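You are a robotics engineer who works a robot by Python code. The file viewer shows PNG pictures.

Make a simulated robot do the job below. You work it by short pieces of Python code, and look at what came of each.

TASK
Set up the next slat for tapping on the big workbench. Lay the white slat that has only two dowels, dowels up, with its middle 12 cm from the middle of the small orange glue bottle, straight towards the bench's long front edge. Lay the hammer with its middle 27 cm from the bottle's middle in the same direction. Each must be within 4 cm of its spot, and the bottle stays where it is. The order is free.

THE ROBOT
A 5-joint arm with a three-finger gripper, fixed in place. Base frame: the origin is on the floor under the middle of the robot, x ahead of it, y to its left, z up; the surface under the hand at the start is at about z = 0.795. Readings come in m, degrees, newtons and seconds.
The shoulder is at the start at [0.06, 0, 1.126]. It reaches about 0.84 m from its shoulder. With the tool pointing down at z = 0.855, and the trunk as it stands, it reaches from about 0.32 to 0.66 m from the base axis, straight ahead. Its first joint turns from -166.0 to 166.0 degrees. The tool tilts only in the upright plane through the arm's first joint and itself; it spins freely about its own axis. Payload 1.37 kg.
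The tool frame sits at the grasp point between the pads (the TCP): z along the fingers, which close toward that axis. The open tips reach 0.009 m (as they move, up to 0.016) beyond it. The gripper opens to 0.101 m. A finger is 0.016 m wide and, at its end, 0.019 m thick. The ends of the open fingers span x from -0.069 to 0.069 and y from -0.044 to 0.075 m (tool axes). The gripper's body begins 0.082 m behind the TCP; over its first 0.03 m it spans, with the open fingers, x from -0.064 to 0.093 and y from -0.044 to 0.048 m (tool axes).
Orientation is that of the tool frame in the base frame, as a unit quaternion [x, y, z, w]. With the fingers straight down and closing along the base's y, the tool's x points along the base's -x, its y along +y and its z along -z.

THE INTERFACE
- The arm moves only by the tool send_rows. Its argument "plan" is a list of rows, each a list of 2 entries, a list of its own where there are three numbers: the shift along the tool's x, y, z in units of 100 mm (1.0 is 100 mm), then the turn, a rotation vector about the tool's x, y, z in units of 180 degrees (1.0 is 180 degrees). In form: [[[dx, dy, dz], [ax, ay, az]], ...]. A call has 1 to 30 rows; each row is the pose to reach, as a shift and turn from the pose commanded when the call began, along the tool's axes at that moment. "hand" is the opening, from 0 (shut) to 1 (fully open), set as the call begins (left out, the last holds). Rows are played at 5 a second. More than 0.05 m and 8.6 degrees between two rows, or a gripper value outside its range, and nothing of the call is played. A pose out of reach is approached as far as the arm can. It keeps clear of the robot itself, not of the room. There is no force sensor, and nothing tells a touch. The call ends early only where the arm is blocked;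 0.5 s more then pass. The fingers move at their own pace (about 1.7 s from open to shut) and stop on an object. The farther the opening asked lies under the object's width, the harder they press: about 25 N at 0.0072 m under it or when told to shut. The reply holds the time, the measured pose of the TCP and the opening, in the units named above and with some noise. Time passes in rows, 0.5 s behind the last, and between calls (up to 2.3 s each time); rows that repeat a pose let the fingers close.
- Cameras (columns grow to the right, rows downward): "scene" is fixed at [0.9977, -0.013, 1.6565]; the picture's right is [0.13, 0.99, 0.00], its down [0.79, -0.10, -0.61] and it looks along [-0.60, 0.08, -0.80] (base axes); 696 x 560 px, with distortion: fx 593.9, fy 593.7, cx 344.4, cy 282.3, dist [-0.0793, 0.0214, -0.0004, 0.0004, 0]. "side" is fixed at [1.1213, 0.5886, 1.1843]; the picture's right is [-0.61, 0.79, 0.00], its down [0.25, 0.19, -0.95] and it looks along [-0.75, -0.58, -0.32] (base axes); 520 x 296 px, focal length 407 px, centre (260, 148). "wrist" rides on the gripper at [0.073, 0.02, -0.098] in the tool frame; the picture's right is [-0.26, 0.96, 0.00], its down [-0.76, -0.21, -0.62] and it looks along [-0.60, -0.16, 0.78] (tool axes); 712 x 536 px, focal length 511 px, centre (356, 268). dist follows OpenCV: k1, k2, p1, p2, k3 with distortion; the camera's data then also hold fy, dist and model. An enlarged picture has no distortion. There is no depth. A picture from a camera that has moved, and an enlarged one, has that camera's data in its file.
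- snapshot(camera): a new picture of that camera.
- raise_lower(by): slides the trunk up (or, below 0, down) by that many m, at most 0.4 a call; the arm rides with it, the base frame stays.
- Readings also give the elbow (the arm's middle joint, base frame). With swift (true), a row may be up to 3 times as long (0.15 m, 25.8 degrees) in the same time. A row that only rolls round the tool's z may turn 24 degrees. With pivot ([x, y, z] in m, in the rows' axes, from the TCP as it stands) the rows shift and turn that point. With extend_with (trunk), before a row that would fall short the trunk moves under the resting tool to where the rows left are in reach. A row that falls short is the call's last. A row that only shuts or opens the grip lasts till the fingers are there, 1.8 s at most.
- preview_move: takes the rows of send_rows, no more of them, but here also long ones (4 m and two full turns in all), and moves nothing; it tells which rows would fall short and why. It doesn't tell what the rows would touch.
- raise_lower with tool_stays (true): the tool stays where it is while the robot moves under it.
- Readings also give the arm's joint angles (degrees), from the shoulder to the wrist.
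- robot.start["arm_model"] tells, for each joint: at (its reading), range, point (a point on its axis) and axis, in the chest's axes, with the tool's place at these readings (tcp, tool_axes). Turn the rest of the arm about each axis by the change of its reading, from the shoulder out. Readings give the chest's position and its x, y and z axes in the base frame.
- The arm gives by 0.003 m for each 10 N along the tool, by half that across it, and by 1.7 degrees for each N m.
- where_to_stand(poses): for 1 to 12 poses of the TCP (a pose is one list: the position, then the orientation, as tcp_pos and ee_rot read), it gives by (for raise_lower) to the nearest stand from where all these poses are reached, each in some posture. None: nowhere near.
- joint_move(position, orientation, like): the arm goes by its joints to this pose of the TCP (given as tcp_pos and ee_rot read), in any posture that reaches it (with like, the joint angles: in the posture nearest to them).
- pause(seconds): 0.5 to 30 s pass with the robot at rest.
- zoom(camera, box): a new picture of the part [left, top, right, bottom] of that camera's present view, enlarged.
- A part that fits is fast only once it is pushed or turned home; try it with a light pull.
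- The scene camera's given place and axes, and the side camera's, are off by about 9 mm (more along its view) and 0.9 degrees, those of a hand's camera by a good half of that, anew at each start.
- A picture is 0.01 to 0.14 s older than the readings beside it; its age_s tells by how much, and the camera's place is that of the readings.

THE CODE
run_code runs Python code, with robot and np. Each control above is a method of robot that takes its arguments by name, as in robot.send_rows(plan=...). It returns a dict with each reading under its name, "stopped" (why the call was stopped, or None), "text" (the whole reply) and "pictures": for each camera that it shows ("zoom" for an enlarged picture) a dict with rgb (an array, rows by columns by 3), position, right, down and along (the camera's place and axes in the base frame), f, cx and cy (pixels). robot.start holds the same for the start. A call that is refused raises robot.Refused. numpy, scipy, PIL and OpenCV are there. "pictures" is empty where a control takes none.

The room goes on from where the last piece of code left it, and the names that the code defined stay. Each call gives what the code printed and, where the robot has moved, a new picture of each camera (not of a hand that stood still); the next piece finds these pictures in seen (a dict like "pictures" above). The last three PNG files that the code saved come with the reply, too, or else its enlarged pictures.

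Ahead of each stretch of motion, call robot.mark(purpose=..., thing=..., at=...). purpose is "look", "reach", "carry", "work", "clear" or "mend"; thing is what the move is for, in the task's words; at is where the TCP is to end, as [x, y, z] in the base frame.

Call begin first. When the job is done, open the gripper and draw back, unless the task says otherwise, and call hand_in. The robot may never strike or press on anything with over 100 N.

Request:
begin()

```text
The code runs in /workdir/runs/start0.
time_s: 0.0
tcp_pos: [0.423, -0.1202, 1.0423]
ee_rot: [0.0, 1.0, 0.0, 0.0]
grip_width: 0.0983
joint angles: [18.4, 22.5, 0.0, 108.9, 0.0, 48.6, -18.4]
elbow: [0.2138, -0.0533, 1.4247]
trunk travel left (down, up): [-0.525, 0.065]
chest position: [-0.0002, -0.0005, 1.1257]
chest axes: [[1.0, -0.0002, 0.0002], [0.0002, 1.0, -0.0004], [-0.0002, 0.0004, 1.0]]
at 0 s; pictures: scene, wrist, side
```

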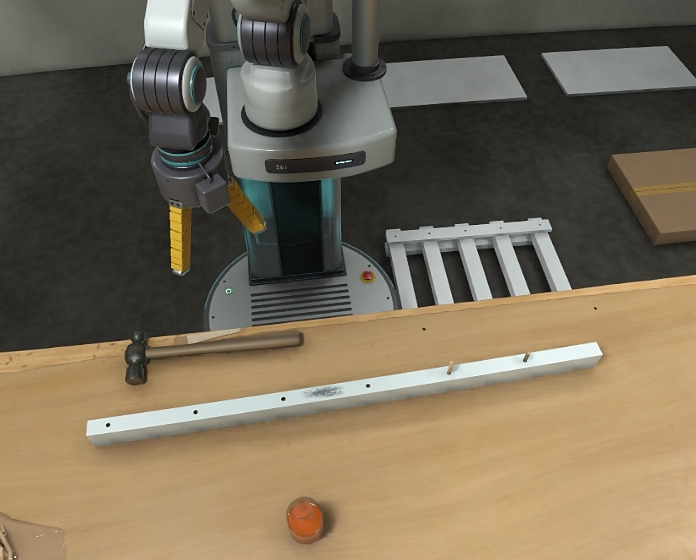

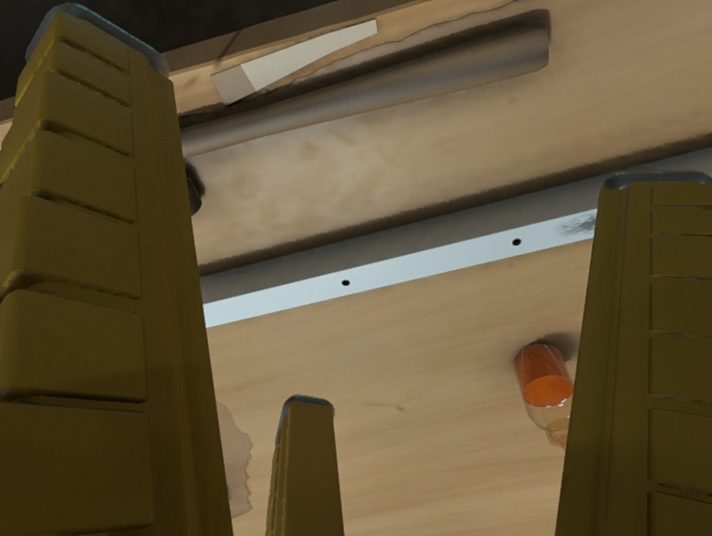

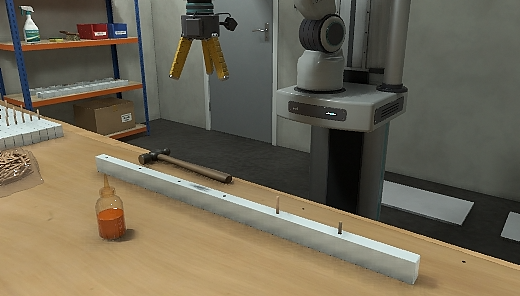

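```python
import json
print({k:v for k,v in robot.start.items() if k not in('pictures',)})
for k,p in robot.start['pictures'].items():
    print(k,{a:b for a,b in p.items() if a!='rgb'})
from PIL import Image
r=robot.zoom(camera='scene',box=[70,300,330,480]); Z1=r['pictures']['zoom']
r=robot.zoom(camera='scene',box=[400,280,660,440]); Z2=r['pictures']['zoom']
r=robot.zoom(camera='scene',box=[250,470,370,560]); Z3=r['pictures']['zoom']
for z in (Z1,Z2,Z3): print({a:b for a,b in z.items() if a!='rgb'}, z['rgb'].shape)
```

```text
{'stopped': None, 'text': 'time_s: 0.0\ntcp_pos: [0.423, -0.1202, 1.0423]\nee_rot: [0.0, 1.0, 0.0, 0.0]\ngrip_width: 0.0983\njoint angles: [18.4, 22.5, 0.0, 108.9, 0.0, 48.6, -18.4]\nelbow: [0.2138, -0.0533, 1.4247]\ntrunk travel left (down, up): [-0.525, 0.065]\nchest position: [-0.0002, -0.0005, 1.1257]\nchest axes: [[1.0, -0.0002, 0.0002], [0.0002, 1.0, -0.0004], [-0.0002, 0.0004, 1.0]]', 'time_s': 0.0, 'tcp_pos': [0.423, -0.1202, 1.0423], 'ee_rot': [0.0, 1.0, 0.0, 0.0], 'grip_width': 0.0983, 'joint angles': [18.4, 22.5, 0.0, 108.9, 0.0, 48.6, -18.4], 'elbow': [0.2138, -0.0533, 1.4247], 'trunk travel left (down, up)': [-0.525, 0.065], 'chest position': [-0.0002, -0.0005, 1.1257], 'chest axes': [[1.0, -0.0002, 0.0002], [0.0002, 1.0, -0.0004], [-0.0002, 0.0004, 1.0]], 'arm_model': {'at': [18.42, 22.52, 0.0, 108.86, 0.0, 48.62, -18.41], 'range': [[-164.0, 164.0], [-84.0, 118.0], [0.0, 0.0], [2.0, 147.0], [0.0, 0.0], [-115.0, 115.0], [-172.0, 172.0]], 'point': [[0.0602, -0.0004, -0.1563], [0.0602, -0.0004, 0.0001], [0.097, -0.0127, 0.0937], [0.2136, -0.0516, 0.2986], [0.2956, -0.0789, 0.2692], [0.423, -0.1213, 0.1508], [0.423, -0.1213, 0.0808]], 'axis': [[-0.0002, 0.0004, -1.0], [0.316, 0.9488, 0.0003], [0.0, 0.0, 0.0], [0.316, 0.9488, 0.0003], [0.0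, 0.0, 0.0], [0.316, 0.9488, 0.0003], [-0.0001, 0.0004, -1.0]], 'slides': [False, False, False, False, False, False, False], 'tcp': [0.4229, -0.1212, -0.0841], 'tool_axes': [[-1.0, 0.0002, 0.0001], [0.0002, 1.0, 0.0004], [-0.0001, 0.0004, -1.0]]}}
scene {'position': array([ 0.9977, -0.013 ,  1.6565]), 'right': array([0.1311, 0.9914, 0.    ]), 'down': array([ 0.7883, -0.1043, -0.6064]), 'along': array([-0.6012,  0.0795, -0.7952]), 'f': 593.9, 'cx': 344.4, 'cy': 282.3, 'fy': 593.7, 'dist': array([-0.0793,  0.0214, -0.0004,  0.0004,  0.    ]), 'model': 'radial', 'age_s': 0.048}
wrist {'position': array([ 0.3502, -0.1003,  1.1405]), 'right': array([ 2.641e-01,  9.645e-01, -2.000e-04]), 'down': array([ 0.7571, -0.2072,  0.6195]), 'along': array([ 0.5975, -0.1638, -0.785 ]), 'f': 510.8, 'cx': 356.0, 'cy': 268.0, 'age_s': 0.027}
side {'position': array([1.1213, 0.5886, 1.1843]), 'right': array([-0.6118,  0.791 ,  0.    ]), 'down': array([ 0.2517,  0.1947, -0.948 ]), 'along': array([-0.7499, -0.58  , -0.3182]), 'f': 406.6, 'cx': 260.0, 'cy': 148.0, 'age_s': 0.044}
{'position': array([ 0.9977, -0.013 ,  1.6565]), 'right': array([0.1311, 0.9914, 0.    ]), 'down': array([ 0.7883, -0.1043, -0.6064]), 'along': array([-0.6012,  0.0795, -0.7952]), 'f': 1547.3, 'cx': 733.5, 'cy': -6.6, 'age_s': 0.048} (562, 696, 3)
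{'position': array([ 0.9977, -0.013 ,  1.6565]), 'right': array([0.1311, 0.9914, 0.    ]), 'down': array([ 0.7883, -0.1043, -0.6064]), 'along': array([-0.6012,  0.0795, -0.7952]), 'f': 1540.1, 'cx': -144.5, 'cy': 73.6, 'age_s': 0.048} (562, 696, 3)
{'position': array([ 0.9977, -0.013 ,  1.6565]), 'right': array([0.1311, 0.9914, 0.    ]), 'down': array([ 0.7883, -0.1043, -0.6064]), 'along': array([-0.6012,  0.0795, -0.7952]), 'f': 3380.4, 'cx': 548.1, 'cy': -1064.3, 'age_s': 0.048} (562, 696, 3)
at 0 s; pictures: 002_zoom.png, 003_zoom.png, 004_zoom.png
```

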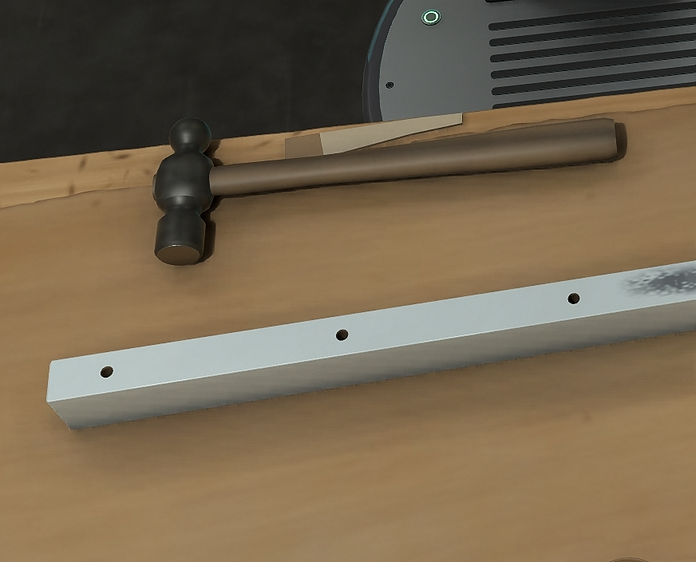

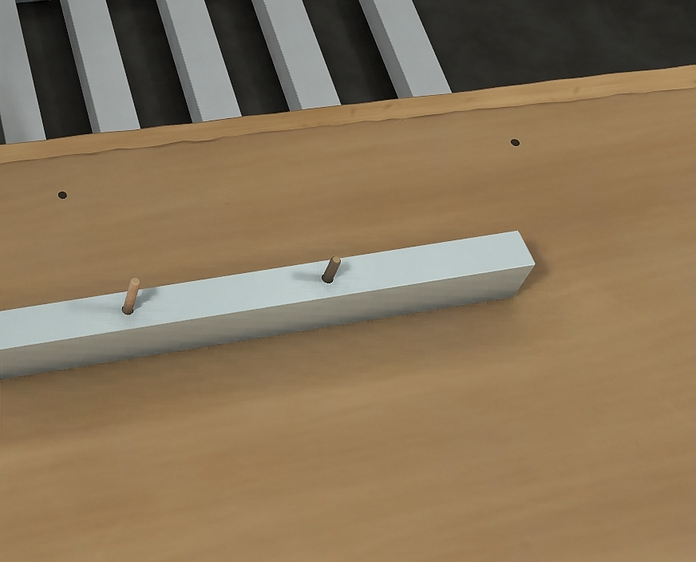

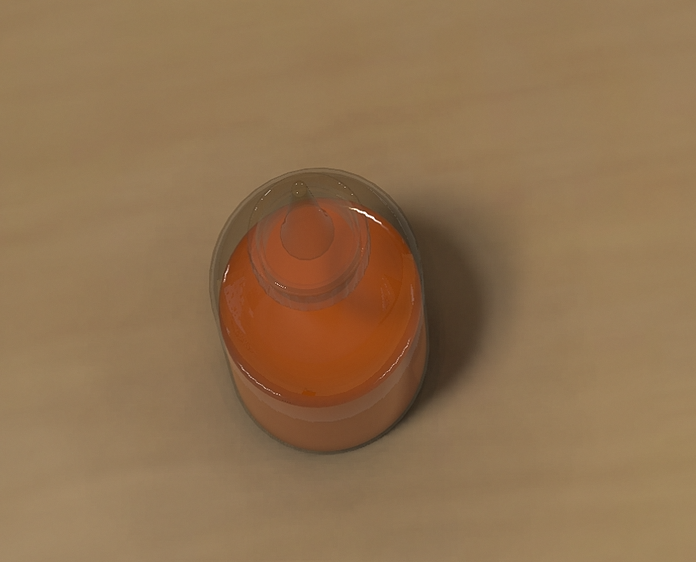

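```python
r=robot.zoom(camera='side',box=[80,130,250,250]); S1=r['pictures']['zoom']
r=robot.zoom(camera='side',box=[260,180,440,296]); S2=r['pictures']['zoom']
r=robot.zoom(camera='side',box=[0,70,180,210]); S3=r['pictures']['zoom']
for z in (S1,S2,S3): print({a:b for a,b in z.items() if a!='rgb'}, z['rgb'].shape)
```

```text
{'position': array([1.1213, 0.5886, 1.1843]), 'right': array([-0.6118,  0.791 ,  0.    ]), 'down': array([ 0.2517,  0.1947, -0.948 ]), 'along': array([-0.7499, -0.58  , -0.3182]), 'f': 1003.0, 'cx': 494.3, 'cy': 44.4, 'age_s': 0.044} (296, 520, 3)
{'position': array([1.1213, 0.5886, 1.1843]), 'right': array([-0.6118,  0.791 ,  0.    ]), 'down': array([ 0.2517,  0.1947, -0.948 ]), 'along': array([-0.7499, -0.58  , -0.3182]), 'f': 1037.6, 'cx': 30.3, 'cy': -81.7, 'age_s': 0.044} (296, 520, 3)
{'position': array([1.1213, 0.5886, 1.1843]), 'right': array([-0.6118,  0.791 ,  0.    ]), 'down': array([ 0.2517,  0.1947, -0.948 ]), 'along': array([-0.7499, -0.58  , -0.3182]), 'f': 859.7, 'cx': 549.7, 'cy': 164.9, 'age_s': 0.044} (296, 520, 3)
at 0 s; pictures: 005_zoom.png, 006_zoom.png, 007_zoom.png
```

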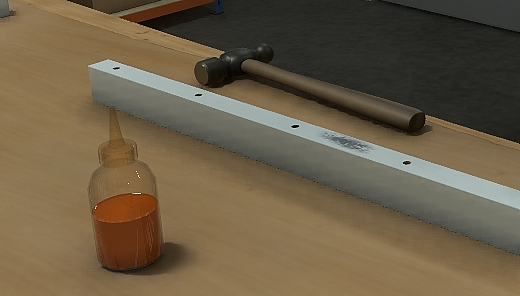

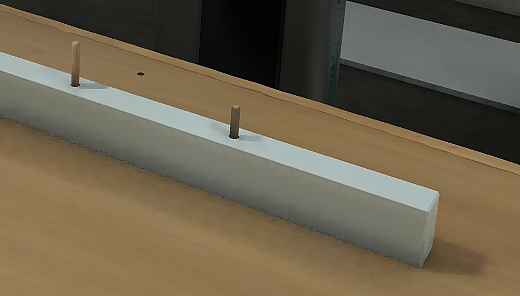

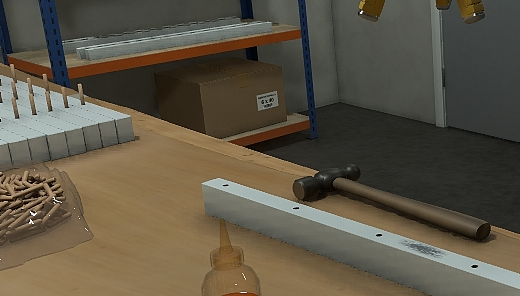

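```python
import cv2
P0=robot.start['pictures']
def ray(c,u,v):
    if 'dist' in c and c.get('dist') is not None:
        K=np.array([[c['f'],0,c['cx']],[0,c.get('fy',c['f']),c['cy']],[0,0,1]])
        x,y=cv2.undistortPoints(np.array([[[u,v]]],float),K,np.array(c['dist'],float))[0,0]
    else:
        x=(u-c['cx'])/c['f']; y=(v-c['cy'])/c['f']
    d=np.array(c['along'])+x*np.array(c['right'])+y*np.array(c['down'])
    return np.array(c['position']),d/np.linalg.norm(d)
def onz(c,u,v,z):
    o,d=ray(c,u,v); return o+d*(z-o[2])/d[2]
def tri(*obs):
    A=np.zeros((3,3));b=np.zeros(3);R=[]
    for c,u,v in obs:
        o,d=ray(c,u,v);M=np.eye(3)-np.outer(d,d);A+=M;b+=M@o;R.append((o,M))
    p=np.linalg.solve(A,b)
    return p,[round(float(np.linalg.norm(M@(p-o))),4) for o,M in R]
def proj(c,p):
    q=np.array(p)-np.array(c['position']);z=q@c['along'];x=q@c['right']/z;y=q@c['down']/z
    if 'dist' in c:
        k1,k2,p1,p2,k3=c['dist'];r2=x*x+y*y;s=1+k1*r2+k2*r2*r2
        x,y=x*s+2*p1*x*y+p2*(r2+2*x*x),y*s+p1*(r2+2*y*y)+2*p2*x*y
    return np.array([c['cx']+c['f']*x,c['cy']+c.get('fy',c['f'])*y])
np.set_printoptions(precision=4,suppress=True)
W=P0['wrist']
print('h1',tri((Z1,107,372),(S1,116,68.5)))
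print('h2',tri((Z1,342,335),(S1,198.5,95)),tri((Z1,342,335),(W,345.7,283)),tri((S1,198.5,95),(W,345.7,283)))
print('h3',tri((Z1,573.5,298.5),(S1,294.5,126.5)),tri((Z1,573.5,298.5),(W,516.5,242)),tri((S1,294.5,126.5),(W,516.5,242)))
print('h4',tri((P0['scene'],368,385.5),(S1,406.5,162.5)))
print('d1',tri((Z2,128,311),(S2,75,85)),'top',tri((Z2,135,281),(S2,76,42)))
print('d2',tri((Z2,328,279),(S2,234,137)),'top',tri((Z2,336,259),(S2,236,106)))
print('cornerL near',tri((Z1,47,402),(S1,88,66)))
print('cornerL far',tri((Z1,51,360),(S1,108,60)))
print('cornerL bottom',tri((Z1,72,430),(S1,93,100)))
print('cornerR near',tri((Z2,535,264),(S2,427,211)))
print('cornerR far',tri((Z2,518,231),(S2,439,192)))
print('cornerR bottom',tri((Z2,514,297),(S2,421,267)))
print('screw',tri((Z2,62,195),(S2,140,73.5)))
print('bottle tip',tri((Z3,299,187),(S1,112,108)))
print('hammer face',tri((Z1,178,254),(S1,201,74)))
print('handle end',tri((Z1,617,138),(S1,417,121)))
for z in (0.795,):
  for n,(c,u,v) in dict(e1=(Z1,0,163),e2=(Z1,690,87),e3=(Z2,0,145),e4=(Z2,690,66),e5=(S2,0,0),e6=(S2,519,163),screw1=(Z2,62,195),screw2=(Z2,515,142),scr=(S2,140,73.5)).items(): print(n,onz(c,u,v,z))
```

```text
h1 (array([ 0.592 , -0.3164,  0.8308]), [0.002, 0.002])
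h2 (array([ 0.5873, -0.1849,  0.8317]), [0.0018, 0.0018]) (array([ 0.5929, -0.1795,  0.8384]), [0.0045, 0.0045]) (array([ 0.5928, -0.1748,  0.837 ]), [0.0006, 0.0006])
h3 (array([ 0.5833, -0.0518,  0.8329]), [0.0009, 0.0009]) (array([ 0.587 , -0.0485,  0.8399]), [0.0034, 0.0034]) (array([ 0.5885, -0.0446,  0.8371]), [0.0002, 0.0002])
h4 (array([0.5791, 0.0791, 0.8346]), [0.0002, 0.0002])
d1 (array([0.5763, 0.2075, 0.8359]), [0.0001, 0.0001]) top (array([0.5749, 0.2071, 0.8691]), [0.0004, 0.0004])
d2 (array([0.5725, 0.3318, 0.8374]), [0.0011, 0.0011]) top (array([0.5716, 0.3314, 0.8595]), [0.0013, 0.0013])
cornerL near (array([ 0.605 , -0.3478,  0.8302]), [0.0024, 0.0024])
cornerL far (array([ 0.5802, -0.3493,  0.8299]), [0.0017, 0.0017])
cornerL bottom (array([ 0.6061, -0.3463,  0.7927]), [0.0029, 0.0029])
cornerR near (array([0.5808, 0.4582, 0.8395]), [0.0021, 0.0021])
cornerR far (array([0.5567, 0.4574, 0.8391]), [0.002, 0.002])
cornerR bottom (array([0.5815, 0.4587, 0.8016]), [0.001, 0.001])
screw (array([0.4663, 0.195 , 0.7968]), [0.0004, 0.0004])
bottle tip (array([ 0.7633, -0.0359,  0.9123]), [0.0016, 0.0016])
hammer face (array([ 0.5076, -0.2911,  0.806 ]), [0.0015, 0.0015])
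handle end (array([ 0.4605, -0.0175,  0.8061]), [0.0007, 0.0007])
e1 [ 0.4209 -0.4148  0.795 ]
e2 [0.4207 0.0339 0.795 ]
e3 [0.4197 0.1625 0.795 ]
e4 [0.4169 0.6582 0.795 ]
e5 [0.4155 0.0061 0.795 ]
e6 [0.418  0.4725 0.795 ]
screw1 [0.4648 0.1957 0.795 ]
screw2 [0.4632 0.5103 0.795 ]
scr [0.4638 0.1932 0.795 ]
at 0 s; pictures: none, as the robot has not moved
```

```python
r=robot.zoom(camera='scene',box=[0,440,150,560]); Z4=r['pictures']['zoom']
r=robot.zoom(camera='scene',box=[140,160,290,285]); Z5=r['pictures']['zoom']
r=robot.zoom(camera='side',box=[150,10,260,90]); S4=r['pictures']['zoom']
for z in (Z4,Z5,S4): print({a:b for a,b in z.items() if a!='rgb'}, z['rgb'].shape)
print('bag',onz(P0['scene'],65,530,.795),onz(P0['scene'],0,513,.795),onz(S3,93,237,.795),onz(S3,78,190,.8),onz(S3,62,167,.8))
print('stack',onz(S3,134,140,.795),onz(S3,0,170,.795))
```

```text
{'position': array([ 0.9977, -0.013 ,  1.6565]), 'right': array([0.1311, 0.9914, 0.    ]), 'down': array([ 0.7883, -0.1043, -0.6064]), 'along': array([-0.6012,  0.0795, -0.7952]), 'f': 2551.7, 'cx': 1543.6, 'cy': -685.6, 'age_s': 0.048} (562, 696, 3)
{'position': array([ 0.9977, -0.013 ,  1.6565]), 'right': array([0.1311, 0.9914, 0.    ]), 'down': array([ 0.7883, -0.1043, -0.6064]), 'along': array([-0.6012,  0.0795, -0.7952]), 'f': 2635.8, 'cx': 928.2, 'cy': 549.8, 'age_s': 0.048} (562, 696, 3)
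{'position': array([1.1213, 0.5886, 1.1843]), 'right': array([-0.6118,  0.791 ,  0.    ]), 'down': array([ 0.2517,  0.1947, -0.948 ]), 'along': array([-0.7499, -0.58  , -0.3182]), 'f': 1504.5, 'cx': 463.5, 'cy': 510.6, 'age_s': 0.044} (296, 520, 3)
bag [ 0.7322 -0.3772  0.795 ] [ 0.6978 -0.4765  0.795 ] [ 0.7261 -0.3745  0.795 ] [ 0.6692 -0.5317  0.8   ] [ 0.639  -0.6443  0.8   ]
stack [ 0.5035 -0.7077  0.795 ] [ 0.6919 -0.7153  0.795 ]
at 0 s; pictures: 008_zoom.png, 009_zoom.png, 010_zoom.png
```

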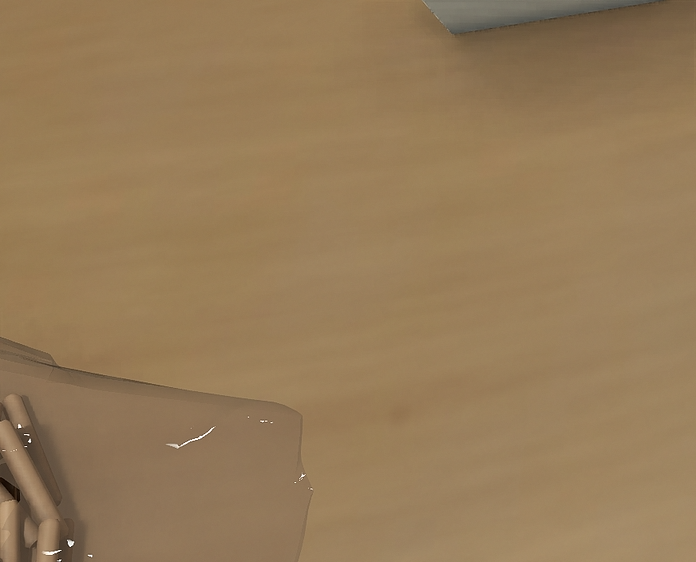

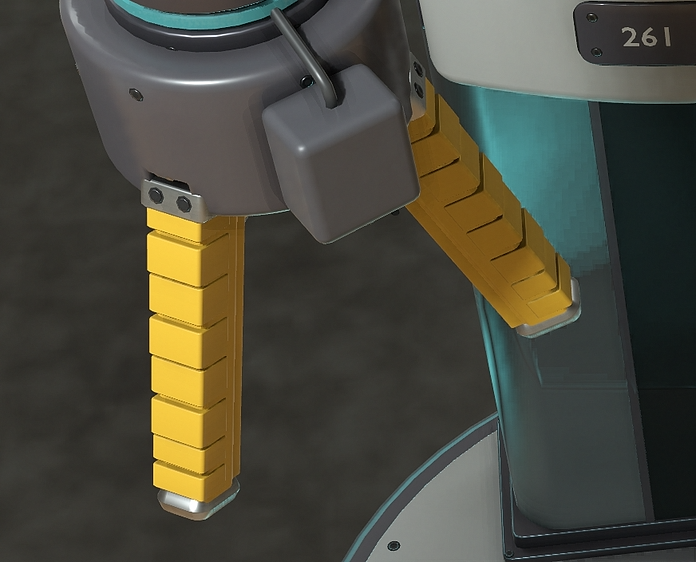

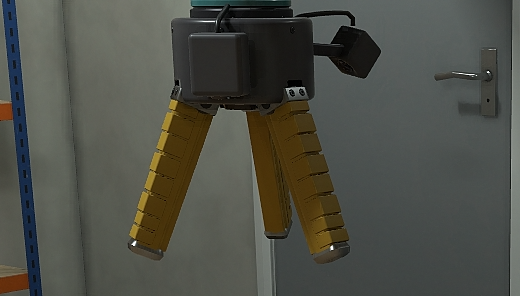

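```python
from scipy.spatial.transform import Rotation as Ro
from scipy.optimize import least_squares
tcp0=np.array(robot.start['tcp_pos']);R0=Ro.from_quat(robot.start['ee_rot']).as_matrix()
def tip(a,r=0.066,z=0.005): 
    return tcp0+R0@np.array([r*np.cos(np.radians(a)),r*np.sin(np.radians(a)),z])
for a in (90,210,330):
    print(a,tip(a),proj(Z5,tip(a)),proj(S4,tip(a)),proj(W,tip(a)))
print(tri((Z5,549,313),(S4,331,254)),tri((Z5,198,500),(S4,145,251)))
r=robot.zoom(camera='wrist',box=[150,0,600,340]); W1=r['pictures']['zoom']
r=robot.zoom(camera='wrist',box=[430,280,650,500]); W2=r['pictures']['zoom']
for z in (W1,W2): print({a:b for a,b in z.items() if a!='rgb'}, z['rgb'].shape)
```

```text
90 [ 0.423  -0.0542  1.0373] [561.2668 318.4521] [333.9296 252.9114] [634.2463 187.783 ]
210 [ 0.4802 -0.1532  1.0373] [240.154  490.3477] [157.9654 249.1489] [305.0821 406.6524]
330 [ 0.3658 -0.1532  1.0373] [249.1945 219.2588] [283.8966 229.1436] [114.2253  55.8424]
(array([ 0.4202, -0.0584,  1.0363]), [0.0008, 0.0008]) (array([ 0.48  , -0.1662,  1.0348]), [0.0002, 0.0002])
{'position': array([ 0.3502, -0.1003,  1.1405]), 'right': array([ 0.2641,  0.9645, -0.0002]), 'down': array([ 0.7571, -0.2072,  0.6195]), 'along': array([ 0.5975, -0.1638, -0.785 ]), 'f': 805.3, 'cx': 326.0, 'cy': 422.5, 'age_s': 0.027} (536, 712, 3)
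{'position': array([ 0.3502, -0.1003,  1.1405]), 'right': array([ 0.2641,  0.9645, -0.0002]), 'down': array([ 0.7571, -0.2072,  0.6195]), 'along': array([ 0.5975, -0.1638, -0.785 ]), 'f': 1244.5, 'cx': -92.3, 'cy': -29.2, 'age_s': 0.027} (536, 712, 3)
at 0 s; pictures: 011_zoom.png, 012_zoom.png
```

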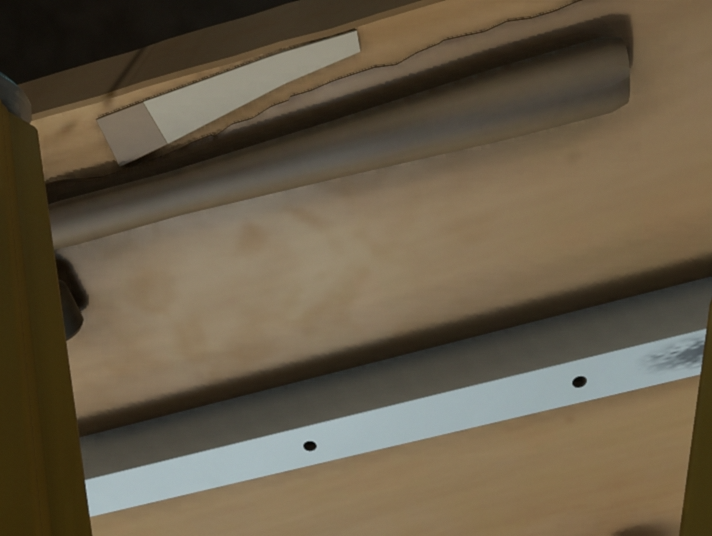

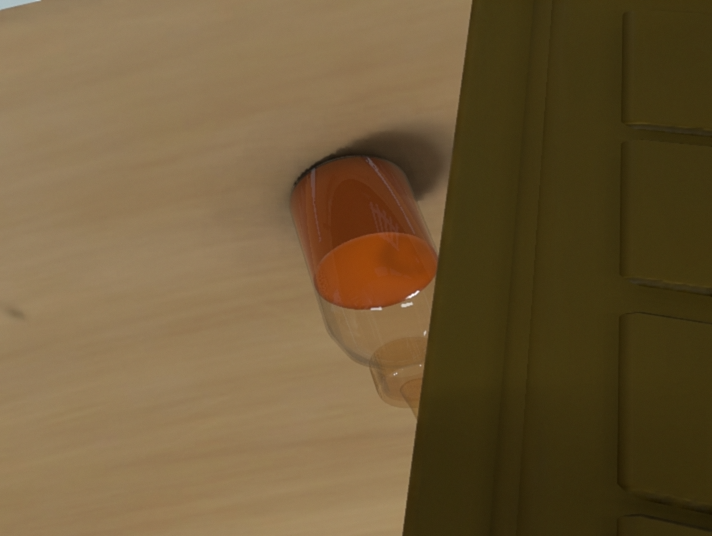

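```python
SC=P0['scene'];SD=P0['side']
# observations: name -> list of (group, cam, u, v, sigma_px)
OBS={
'h1':[('sc',Z1,107,372,1),('sd',S1,116,68.5,1)],
'h2':[('sc',Z1,342,335,1),('sd',S1,198.5,95,1),('w',W1,309.7,446,1)],
'h3':[('sc',Z1,573.5,298.5,1),('sd',S1,294.5,126.5,1),('w',W1,579.5,381.7,1)],
'h4':[('sc',SC,368,385.5,.7),('sd',S1,406.5,162.5,1)],
'd1':[('sc',Z2,128,310.5,1.5),('sd',S2,75,85,1.5)],
'd2':[('sc',Z2,328,278.5,1.5),('sd',S2,234,137,1.5)],
'cLn':[('sc',Z1,47,402,1.5),('sd',S1,88,66,1.5)],
'cLf':[('sc',Z1,51,360,1.5),('sd',S1,108,60,2)],
'cRn':[('sc',Z2,535,264,1.5),('sd',S2,427,211,1.5)],
'cRf':[('sc',Z2,518,231,1.5),('sd',S2,439,192,1.5)],
'bL':[('sc',Z1,72,430,2),('sd',S1,93,100,2)],
'bR':[('sc',Z2,514,297,2),('sd',S2,421,267,2)],
'screw':[('sc',Z2,62,195,1),('sd',S2,140,73.5,1)],
't1':[('sc',Z1,462,114,1.5),('w',W1,357,30,1.5)],
't2':[('sc',Z1,463,124,1.5),('w',W1,360,51,1.5)],
't3':[('sc',Z1,319,134,1.5),('w',W1,144,101,1.5)],
't5':[('sc',Z1,286,139,1.5),('w',W1,98,119,1.5)],
'tip':[('sc',Z3,299,187,4),('sd',S1,112,108,2)],
'glue':[('sc',Z3,319,300,6),('sd',S1,126,208,2),('w',W2,376,271,3)],
'fA':[('sc',Z5,549,311,6),('sd',S4,331,252,3)],
'fB':[('sc',Z5,198,498,6),('sd',S4,146,250,3)],
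'fC':[('sd',S4,278,233,3)],
}
TOP=['h1','h2','h3','h4','d1','d2','cLn','cLf','cRn','cRf'];TAB=['bL','bR','screw','t1','t2','t3','t5']
def adj(c,x,Rt=None):
    c=dict(c)
    dp,dr=x[:3],x[3:6]
    if Rt is not None: dp=Rt@dp;dr=Rt@dr
    Rm=Ro.from_rotvec(dr).as_matrix()
    c['position']=np.array(c['position'])+dp
    for k in('right','down','along'): c[k]=Rm@np.array(c[k])
    return c
Rcam_t=R0.T@np.c_[W['right'],W['down'],W['along']]
def Rtool(c): return np.c_[c['right'],c['down'],c['along']]@Rcam_t.T
def fit(OBS,TOP,TAB,verbose=True):
    names=list(OBS)
    X0=[]
    for n in names:
        o=OBS[n]
        X0.append(tri(*[(c,u,v) for g,c,u,v,s in o])[0] if len(o)>1 else (tip(330) if n=='fC' else onz(o[0][1],o[0][2],o[0][3],.8)))
    x0=np.r_[np.zeros(18),0.834,0.795,0.068,0.005,np.ravel(X0)]
    def cam(g,c,x):
        i={'sc':0,'sd':6,'w':12}[g]
        return adj(c,x[i:i+6],Rtool(c) if g=='w' else None)
    def res(x):
        r=[]
        for i,s in((0,1),(6,1),(12,.55)):
            r+=list(x[i:i+3]/(0.006*s))+list(x[i+3:i+6]/(np.radians(.55)*s))
        X=dict(zip(names,x[22:].reshape(-1,3)))
        for n in names:
            for g,c,u,v,s in OBS[n]: r+=list((proj(cam(g,c,x),X[n])-[u,v])/s)
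        for n in TOP: r.append((X[n][2]-x[18])/0.0004)
        for n in TAB: r.append((X[n][2]-x[19])/0.0008)
        r.append((x[19]-.795)/.004);r.append((x[20]-.067)/.003);r.append((x[21]-.004)/.003)
        for n,a in(('fA',90),('fB',210),('fC',330)): r+=list((X[n]-tip(a,x[20],x[21]))/.0015)
        return np.array(r)
    s=least_squares(res,x0,x_scale=0.01);x=s.x
    X=dict(zip(names,x[22:].reshape(-1,3)))
    if verbose:
        print('cost',2*s.cost,len(s.fun)-len(x0))
        for i in(0,6,12):print(x[i:i+3],np.degrees(x[i+3:i+6]))
        print('top,table,r,z',x[18:22])
        for n in names:print(n,X[n])
    return x,X,(lambda g,c:cam(g,c,x))
xf,X,C=fit(OBS,TOP,TAB)
zt=xf[19]
print('slat mid',np.mean([X[k] for k in('cLn','cLf','cRn','cRf')],0))
z1=C('sc',Z1);s1=C('sd',S1);w1=C('w',W1)
print('face',tri((z1,178,254),(s1,201,74)));print('end',tri((z1,617,138),(s1,417,121),(w1,630,72)))
print('ball',tri((z1,190,136),(s1,264,52)));print('head',tri((z1,184,181),(s1,238,62)))
for n,(g,c,u,v) in dict(e1=('sc',Z1,0,163),e2=('sc',Z1,690,87),e3=('sc',Z2,0,145),e4=('sc',Z2,690,66),e6=('sd',S2,519,163)).items(): print(n,onz(C(g,c),u,v,zt))
```

```text
cost 16.307902127389116 51
[-0.0034  0.0045 -0.0101] [-0.0424  0.1815 -0.3083]
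[0.0044 0.0052 0.0048] [-0.0708 -0.186  -0.2412]
[ 0.0024 -0.0007  0.0004] [ 0.1126  0.2268 -0.02  ]
top,table,r,z [0.8366 0.797  0.0694 0.0035]
h1 [ 0.5935 -0.3057  0.8366]
h2 [ 0.589  -0.1764  0.8367]
h3 [ 0.5844 -0.0457  0.8366]
h4 [0.5796 0.0837 0.8366]
d1 [0.576  0.2113 0.8366]
d2 [0.5715 0.3355 0.8366]
cLn [ 0.6068 -0.3364  0.8366]
cLf [ 0.582  -0.3375  0.8366]
cRn [0.5791 0.4624 0.8366]
cRf [0.5553 0.4617 0.8366]
bL [ 0.6068 -0.3363  0.7971]
bR [0.5789 0.4631 0.7972]
screw [0.4664 0.1998 0.7971]
t1 [ 0.4219 -0.1098  0.7968]
t2 [ 0.4297 -0.1102  0.7968]
t3 [ 0.4249 -0.2014  0.7968]
t5 [ 0.4264 -0.2226  0.7971]
tip [ 0.7632 -0.0309  0.9163]
glue [ 0.7638 -0.0307  0.8366]
fA [ 0.4231 -0.0506  1.0394]
fB [ 0.4833 -0.1556  1.0391]
fC [ 0.3631 -0.1549  1.038 ]
slat mid [0.5808 0.0626 0.8366]
face (array([ 0.5098, -0.2807,  0.8115]), [0.0002, 0.0002])
end (array([ 0.4619, -0.0108,  0.8089]), [0.0004, 0.0002, 0.0003])
ball (array([ 0.4251, -0.2789,  0.8131]), [0.0011, 0.0011])
head (array([ 0.4585, -0.2815,  0.8108]), [0.0007, 0.0007])
e1 [ 0.4193 -0.4032  0.797 ]
e2 [0.4217 0.0403 0.797 ]
e3 [0.4215 0.1673 0.797 ]
e4 [0.4216 0.6567 0.797 ]
e6 [0.422 0.48  0.797]
at 0 s; pictures: none, as the robot has not moved
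```

```python
from scipy.interpolate import PchipInterpolator
def Rdown(yaw):  # yaw 0: as at start; -90: tool y along base +x
    return Ro.from_euler('z',yaw,degrees=True)*Ro.from_quat([0,1,0,0])
cmd={'p':tcp0.copy(),'yaw':0.0}
def make(way,step=0.03,turn=8.0,ramp=2.5,hold=0):
    pts=np.array([np.r_[cmd['p'],cmd['yaw']]]+[np.array(w,float) for w in way])
    def L(a): return np.maximum(np.linalg.norm(a[:,:3],axis=1)/step,np.abs(a[:,3])/turn)
    s=np.r_[0,np.cumsum(L(np.diff(pts,axis=0)))]
    f=PchipInterpolator(s,pts) if len(pts)>2 else (lambda t:pts[0]+np.outer(np.atleast_1d(t)/s[-1],pts[1]-pts[0]))
    d=f(np.linspace(0,s[-1],400)); sl=np.r_[0,np.cumsum(L(np.diff(d,axis=0)))]
    n=2
    while True:
        t=np.arange(n)+.5; v=np.minimum(1,np.minimum(t,n-t)/ramp)
        if v.sum()>=sl[-1]:break
        n+=1
    q=np.cumsum(v)/v.sum()*sl[-1]
    P=np.array([np.interp(q,sl,d[:,i]) for i in range(4)]).T
    P=np.r_[P,np.repeat(P[-1:],hold,0)]
    Rc=Rdown(cmd['yaw'])
    rows=[[list(map(float,Rc.inv().apply(p[:3]-cmd['p'])/.1)),list(map(float,(Rc.inv()*Rdown(p[3])).as_rotvec()/np.pi))] for p in P]
    return rows,P
def go(way,hand=None,**k):
    rows,P=make(way,**k)
    r=robot.send_rows(plan=rows,**({} if hand is None else {'hand':hand}))
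    cmd['p']=P[-1,:3].copy();cmd['yaw']=float(P[-1,3])
    print(len(rows),'rows; cmd',P[-1]);print(r['text']);print('stopped',r['stopped'])
    return r
def q(y):return list(Rdown(y).as_quat())
print(robot.where_to_stand(poses=[[.452,-.212,.815]+q(-90),[.485,-.088,.815]+q(-90),[.572,.0626,.825]+q(-88),[.635,-.031,.825]+q(-90),[.635,-.031,.93]+q(-90)])['text'])
way=[[0.452,-0.211,0.875,-90.5]]
rows,P=make(way);print(len(rows));print(robot.preview_move(plan=rows)['text'])
robot.mark(purpose='reach',thing='hammer',at=[0.452,-0.211,0.815])
r=go(way,hand=0.66)
```

```text
by: None
14
every row is in reach
14 rows; cmd [  0.452  -0.211   0.875 -90.5  ]
time_s: 3.3
tcp_pos: [0.4509, -0.2101, 0.8745]
ee_rot: [0.71, 0.704, 0.0, -0.002]
grip_width: 0.0656
joint angles: [28.3, 49.7, 0.0, 99.5, 0.0, 31.0, 62.3]
elbow: [0.3065, -0.1362, 1.3173]
joints allow a turn about the tool's z of: [110.0, -230.0]
trunk travel left (down, up): [-0.525, 0.065]
chest position: [0.0001, -0.0008, 1.1257]
chest axes: [[1.0, 0.0, -0.0001], [0.0, 1.0, -0.0001], [0.0001, 0.0001, 1.0]]
stopped None
at 3 s; pictures: scene, wrist, side
```

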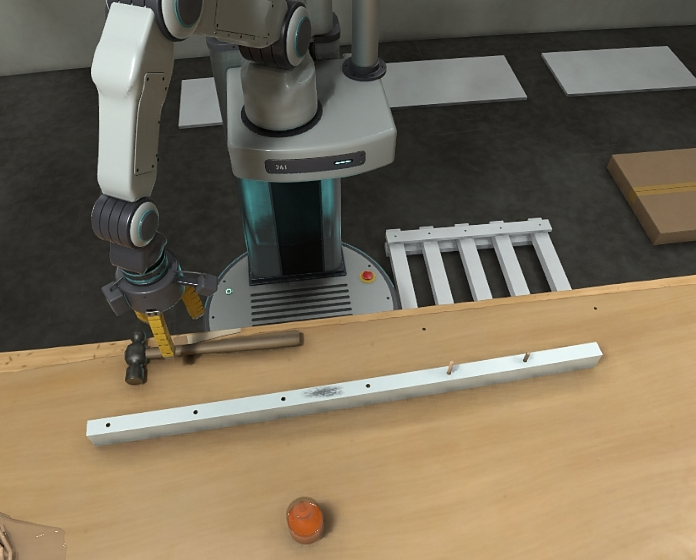

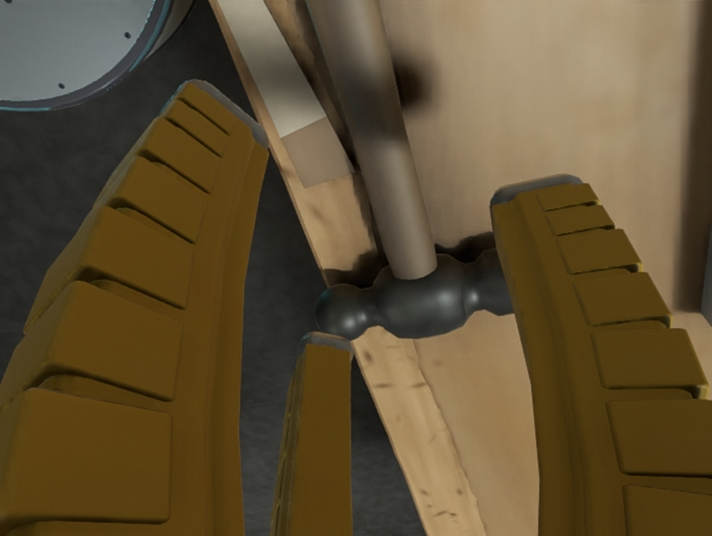

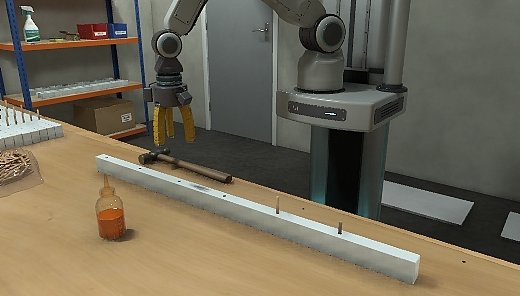

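```python
for p in [[.452,-.212,.815]+q(-90),[.485,-.088,.815]+q(-90),[.572,.0626,.825]+q(-88),[.635,-.031,.825]+q(-90),[.635,-.031,.86]+q(-90),[.635,-.031,.93]+q(-90)]:
    print(np.round(p[:3],3),robot.where_to_stand(poses=[[float(a) for a in p]])['text'])
def rowto(p,yaw):
    Rc=Rdown(cmd['yaw']);return [list(map(float,Rc.inv().apply(np.array(p)-cmd['p'])/.1)),list(map(float,(Rc.inv()*Rdown(yaw)).as_rotvec()/np.pi))]
for p in ([.635,-.031,.825],[.635,-.031,.86],[.635,-.031,.93],[.62,-.031,.93]):
    print(p,robot.preview_move(plan=[rowto(p,-90)])['text'])
WA=seen['wrist']
OBS['t3'].append(('w',WA,281,138,2));OBS['t5'].append(('w',WA,304,187,2))
OBS['t4']=[('w',W1,167,146,1.5),('w',WA,325,117,2)];OBS['t6']=[('w',W1,120,165,1.5),('w',WA,353,173,2)];TAB+=['t4','t6']
xf,X,C=fit(OBS,TOP,TAB)
wa=C('w',WA)
print('ball',tri((C('sc',Z1),190,136),(C('sd',S1),264,52),(wa,343,311)))
for z in(.808,.811):
  for a,b in(((306,0),(378,0)),((347,140),(405,125)),((387,262),(435,252))):
    A,B=onz(wa,*a,z),onz(wa,*b,z);print(z,A,B,(A+B)/2,np.linalg.norm(A-B))
print('head edge',onz(wa,415,256,.811),onz(wa,343,284,.811))
r=robot.zoom(camera='scene',box=[100,290,230,395]); Z6=r['pictures']['zoom']
r=robot.zoom(camera='side',box=[125,100,235,185]); S6=r['pictures']['zoom']
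```

```text
[ 0.452 -0.212  0.815] by: 0.0
[ 0.485 -0.088  0.815] by: 0.0
[0.572 0.063 0.825] by: 0.0
[ 0.635 -0.031  0.825] by: None
[ 0.635 -0.031  0.86 ] by: None
[ 0.635 -0.031  0.93 ] by: None
[0.635, -0.031, 0.825] every row is in reach
[0.635, -0.031, 0.86] every row is in reach
[0.635, -0.031, 0.93] every row is in reach
[0.62, -0.031, 0.93] every row is in reach
cost 19.562457383286763 59
[-0.0034  0.0042 -0.0109] [-0.0251  0.276  -0.3138]
[0.004  0.0052 0.0038] [-0.0625 -0.0722 -0.2463]
[ 0.0037 -0.0001  0.0003] [0.1751 0.2599 0.0351]
top,table,r,z [0.8365 0.7971 0.0693 0.0031]
h1 [ 0.5922 -0.3057  0.8365]
h2 [ 0.5876 -0.1764  0.8365]
h3 [ 0.5831 -0.0457  0.8365]
h4 [0.5783 0.0837 0.8365]
d1 [0.5746 0.2113 0.8365]
d2 [0.5702 0.3355 0.8364]
cLn [ 0.6055 -0.3364  0.8365]
cLf [ 0.5807 -0.3374  0.8365]
cRn [0.5777 0.4625 0.8365]
cRf [0.5539 0.4618 0.8365]
bL [ 0.6055 -0.3361  0.7972]
bR [0.5776 0.4632 0.7973]
screw [0.465  0.1998 0.7972]
t1 [ 0.4204 -0.1097  0.7969]
t2 [ 0.4282 -0.1101  0.7968]
t3 [ 0.4235 -0.2013  0.7968]
t5 [ 0.4249 -0.2226  0.7971]
tip [ 0.7621 -0.0309  0.9159]
glue [ 0.7626 -0.0307  0.8361]
fA [ 0.4228 -0.0506  1.0398]
fB [ 0.4829 -0.1554  1.0394]
fC [ 0.363  -0.1547  1.0384]
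t4 [ 0.4425 -0.1984  0.7974]
t6 [ 0.4453 -0.2218  0.7971]
ball (array([ 0.4246, -0.2778,  0.8132]), [0.0015, 0.0013, 0.0016])
0.808 [ 0.4495 -0.1591  0.808 ] [ 0.4697 -0.1649  0.808 ] [ 0.4596 -0.162   0.808 ] 0.02105020361604438
0.808 [ 0.4485 -0.2041  0.808 ] [ 0.4689 -0.2043  0.808 ] [ 0.4587 -0.2042  0.808 ] 0.02040508611753792
0.808 [ 0.4491 -0.2592  0.808 ] [ 0.4689 -0.2595  0.808 ] [ 0.459  -0.2594  0.808 ] 0.01978282032856366
0.811 [ 0.4499 -0.1587  0.811 ] [ 0.4698 -0.1644  0.811 ] [ 0.4598 -0.1615  0.811 ] 0.020669312187206527
0.811 [ 0.449  -0.2028  0.811 ] [ 0.469 -0.203  0.811] [ 0.459  -0.2029  0.811 ] 0.020035867721904674
0.811 [ 0.4495 -0.257   0.811 ] [ 0.4689 -0.2573  0.811 ] [ 0.4592 -0.2571  0.811 ] 0.019424861477484116
head edge [ 0.4609 -0.2571  0.811 ] [ 0.4292 -0.2632  0.811 ]
at 3 s; pictures: scene, wrist, side, 027_zoom.png, 028_zoom.png
```

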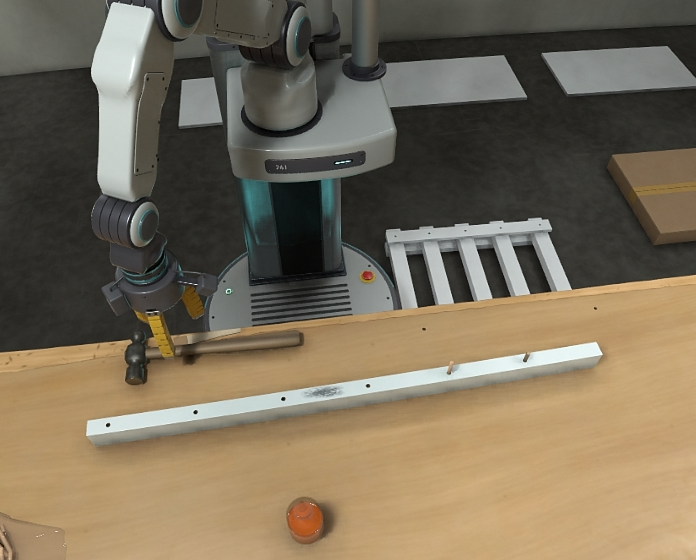

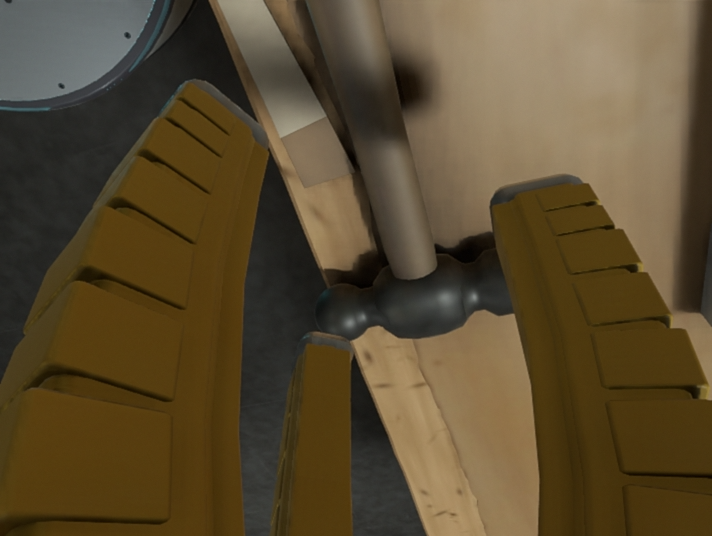

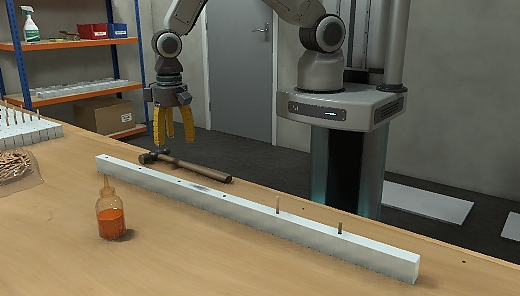

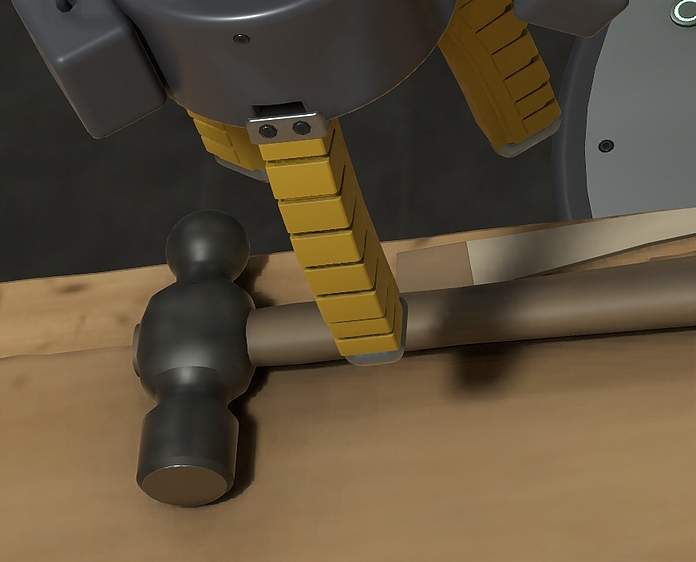

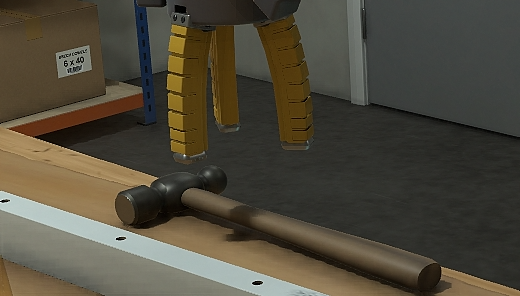

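```python
robot.mark(purpose='reach',thing='hammer',at=[0.451,-0.209,0.815])
r=go([[0.452,-0.210,0.8152,-90.3]],step=0.02,ramp=2)
assert r['stopped'] is None
r=robot.send_rows(plan=[[[0,0,0],[0,0,0]]],hand=0.0);print(r['text'])
r=robot.zoom(camera='side',box=[125,110,235,190]); S6=r['pictures']['zoom']
r=robot.zoom(camera='scene',box=[100,300,230,400]); Z6=r['pictures']['zoom']
```

```text
5 rows; cmd [  0.452   -0.21     0.8152 -90.3   ]
time_s: 4.7
tcp_pos: [0.4513, -0.2095, 0.8152]
ee_rot: [0.71, 0.704, 0.0, -0.002]
grip_width: 0.0656
joint angles: [28.1, 58.0, 0.0, 97.7, 0.0, 24.5, 62.5]
elbow: [0.3302, -0.1458, 1.2754]
joints allow a turn about the tool's z of: [110.0, -230.0]
trunk travel left (down, up): [-0.525, 0.065]
chest position: [0.0002, -0.0009, 1.1257]
chest axes: [[1.0, 0.0, -0.0001], [0.0, 1.0, 0.0], [0.0001, 0.0, 1.0]]
stopped None
time_s: 6.0
tcp_pos: [0.4516, -0.2091, 0.8148]
ee_rot: [0.708, 0.707, 0.0, 0.001]
grip_width: 0.0191
joint angles: [28.1, 57.7, 0.0, 97.8, 0.0, 24.5, 62.0]
elbow: [0.33, -0.1414, 1.2761]
joints allow a turn about the tool's z of: [110.0, -230.0]
trunk travel left (down, up): [-0.525, 0.065]
chest position: [-0.0001, -0.0007, 1.1258]
chest axes: [[1.0, 0.0, 0.0001], [0.0, 1.0, -0.0002], [-0.0001, 0.0002, 1.0]]
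at 6 s; pictures: scene, wrist, side, 032_zoom.png, 033_zoom.png
```

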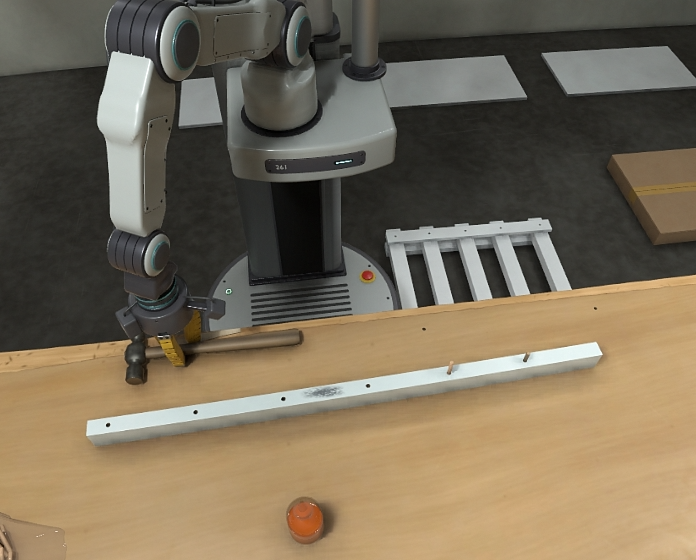

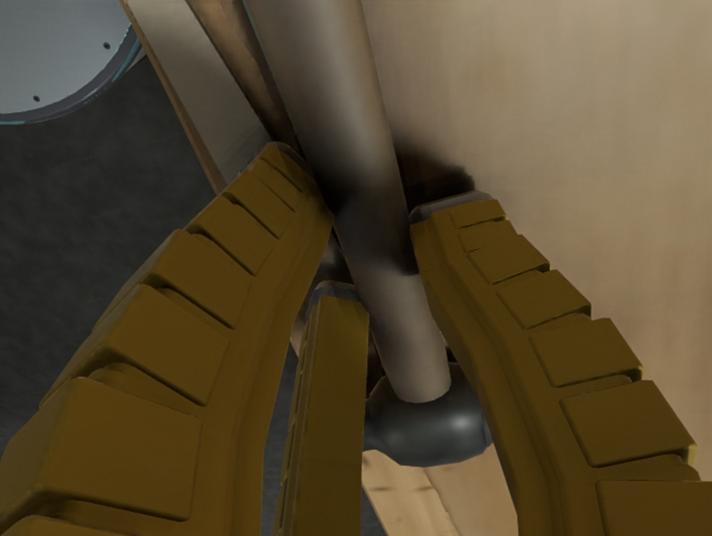

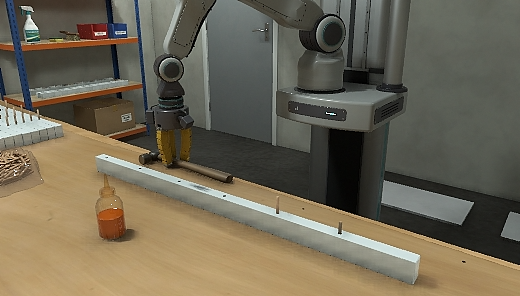

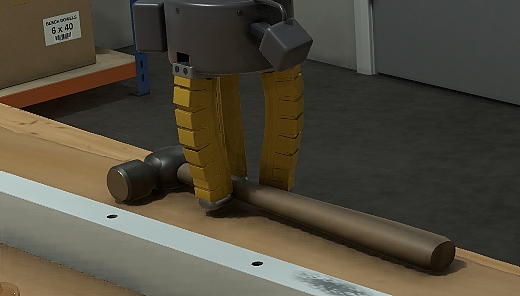

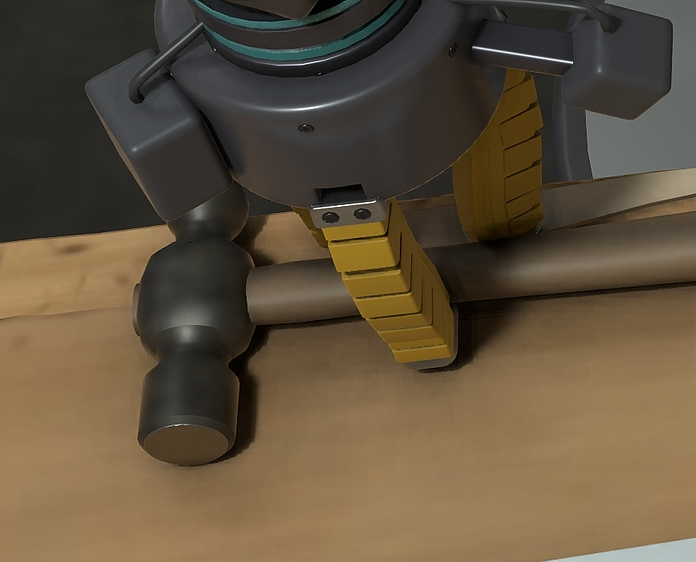

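```python
robot.mark(purpose='carry',thing='hammer',at=[0.484,-0.086,0.815])
r=go([[0.453,-0.207,0.838,-90.3],[0.468,-0.148,0.853,-90.3],[0.4845,-0.086,0.838,-90.3]],step=0.02,ramp=3)
r=robot.zoom(camera='side',box=[150,120,300,215]); S7=r['pictures']['zoom']
r=robot.zoom(camera='scene',box=[190,270,410,400]); Z7=r['pictures']['zoom']
```

```text
11 rows; cmd [  0.4845  -0.086    0.838  -90.3   ]
time_s: 8.7
tcp_pos: [0.4834, -0.0857, 0.8372]
ee_rot: [0.709, 0.705, 0.0, 0.001]
grip_width: 0.0
joint angles: [11.4, 53.5, 0.0, 102.4, 0.0, 24.0, 78.8]
elbow: [0.3459, -0.058, 1.2993]
joints allow a turn about the tool's z of: [90.0, -250.0]
trunk travel left (down, up): [-0.525, 0.065]
chest position: [0.0002, -0.0004, 1.1257]
chest axes: [[1.0, 0.0, -0.0002], [0.0, 1.0, -0.0004], [0.0002, 0.0004, 1.0]]
stopped None
at 9 s; pictures: scene, wrist, side, 036_zoom.png, 037_zoom.png
```

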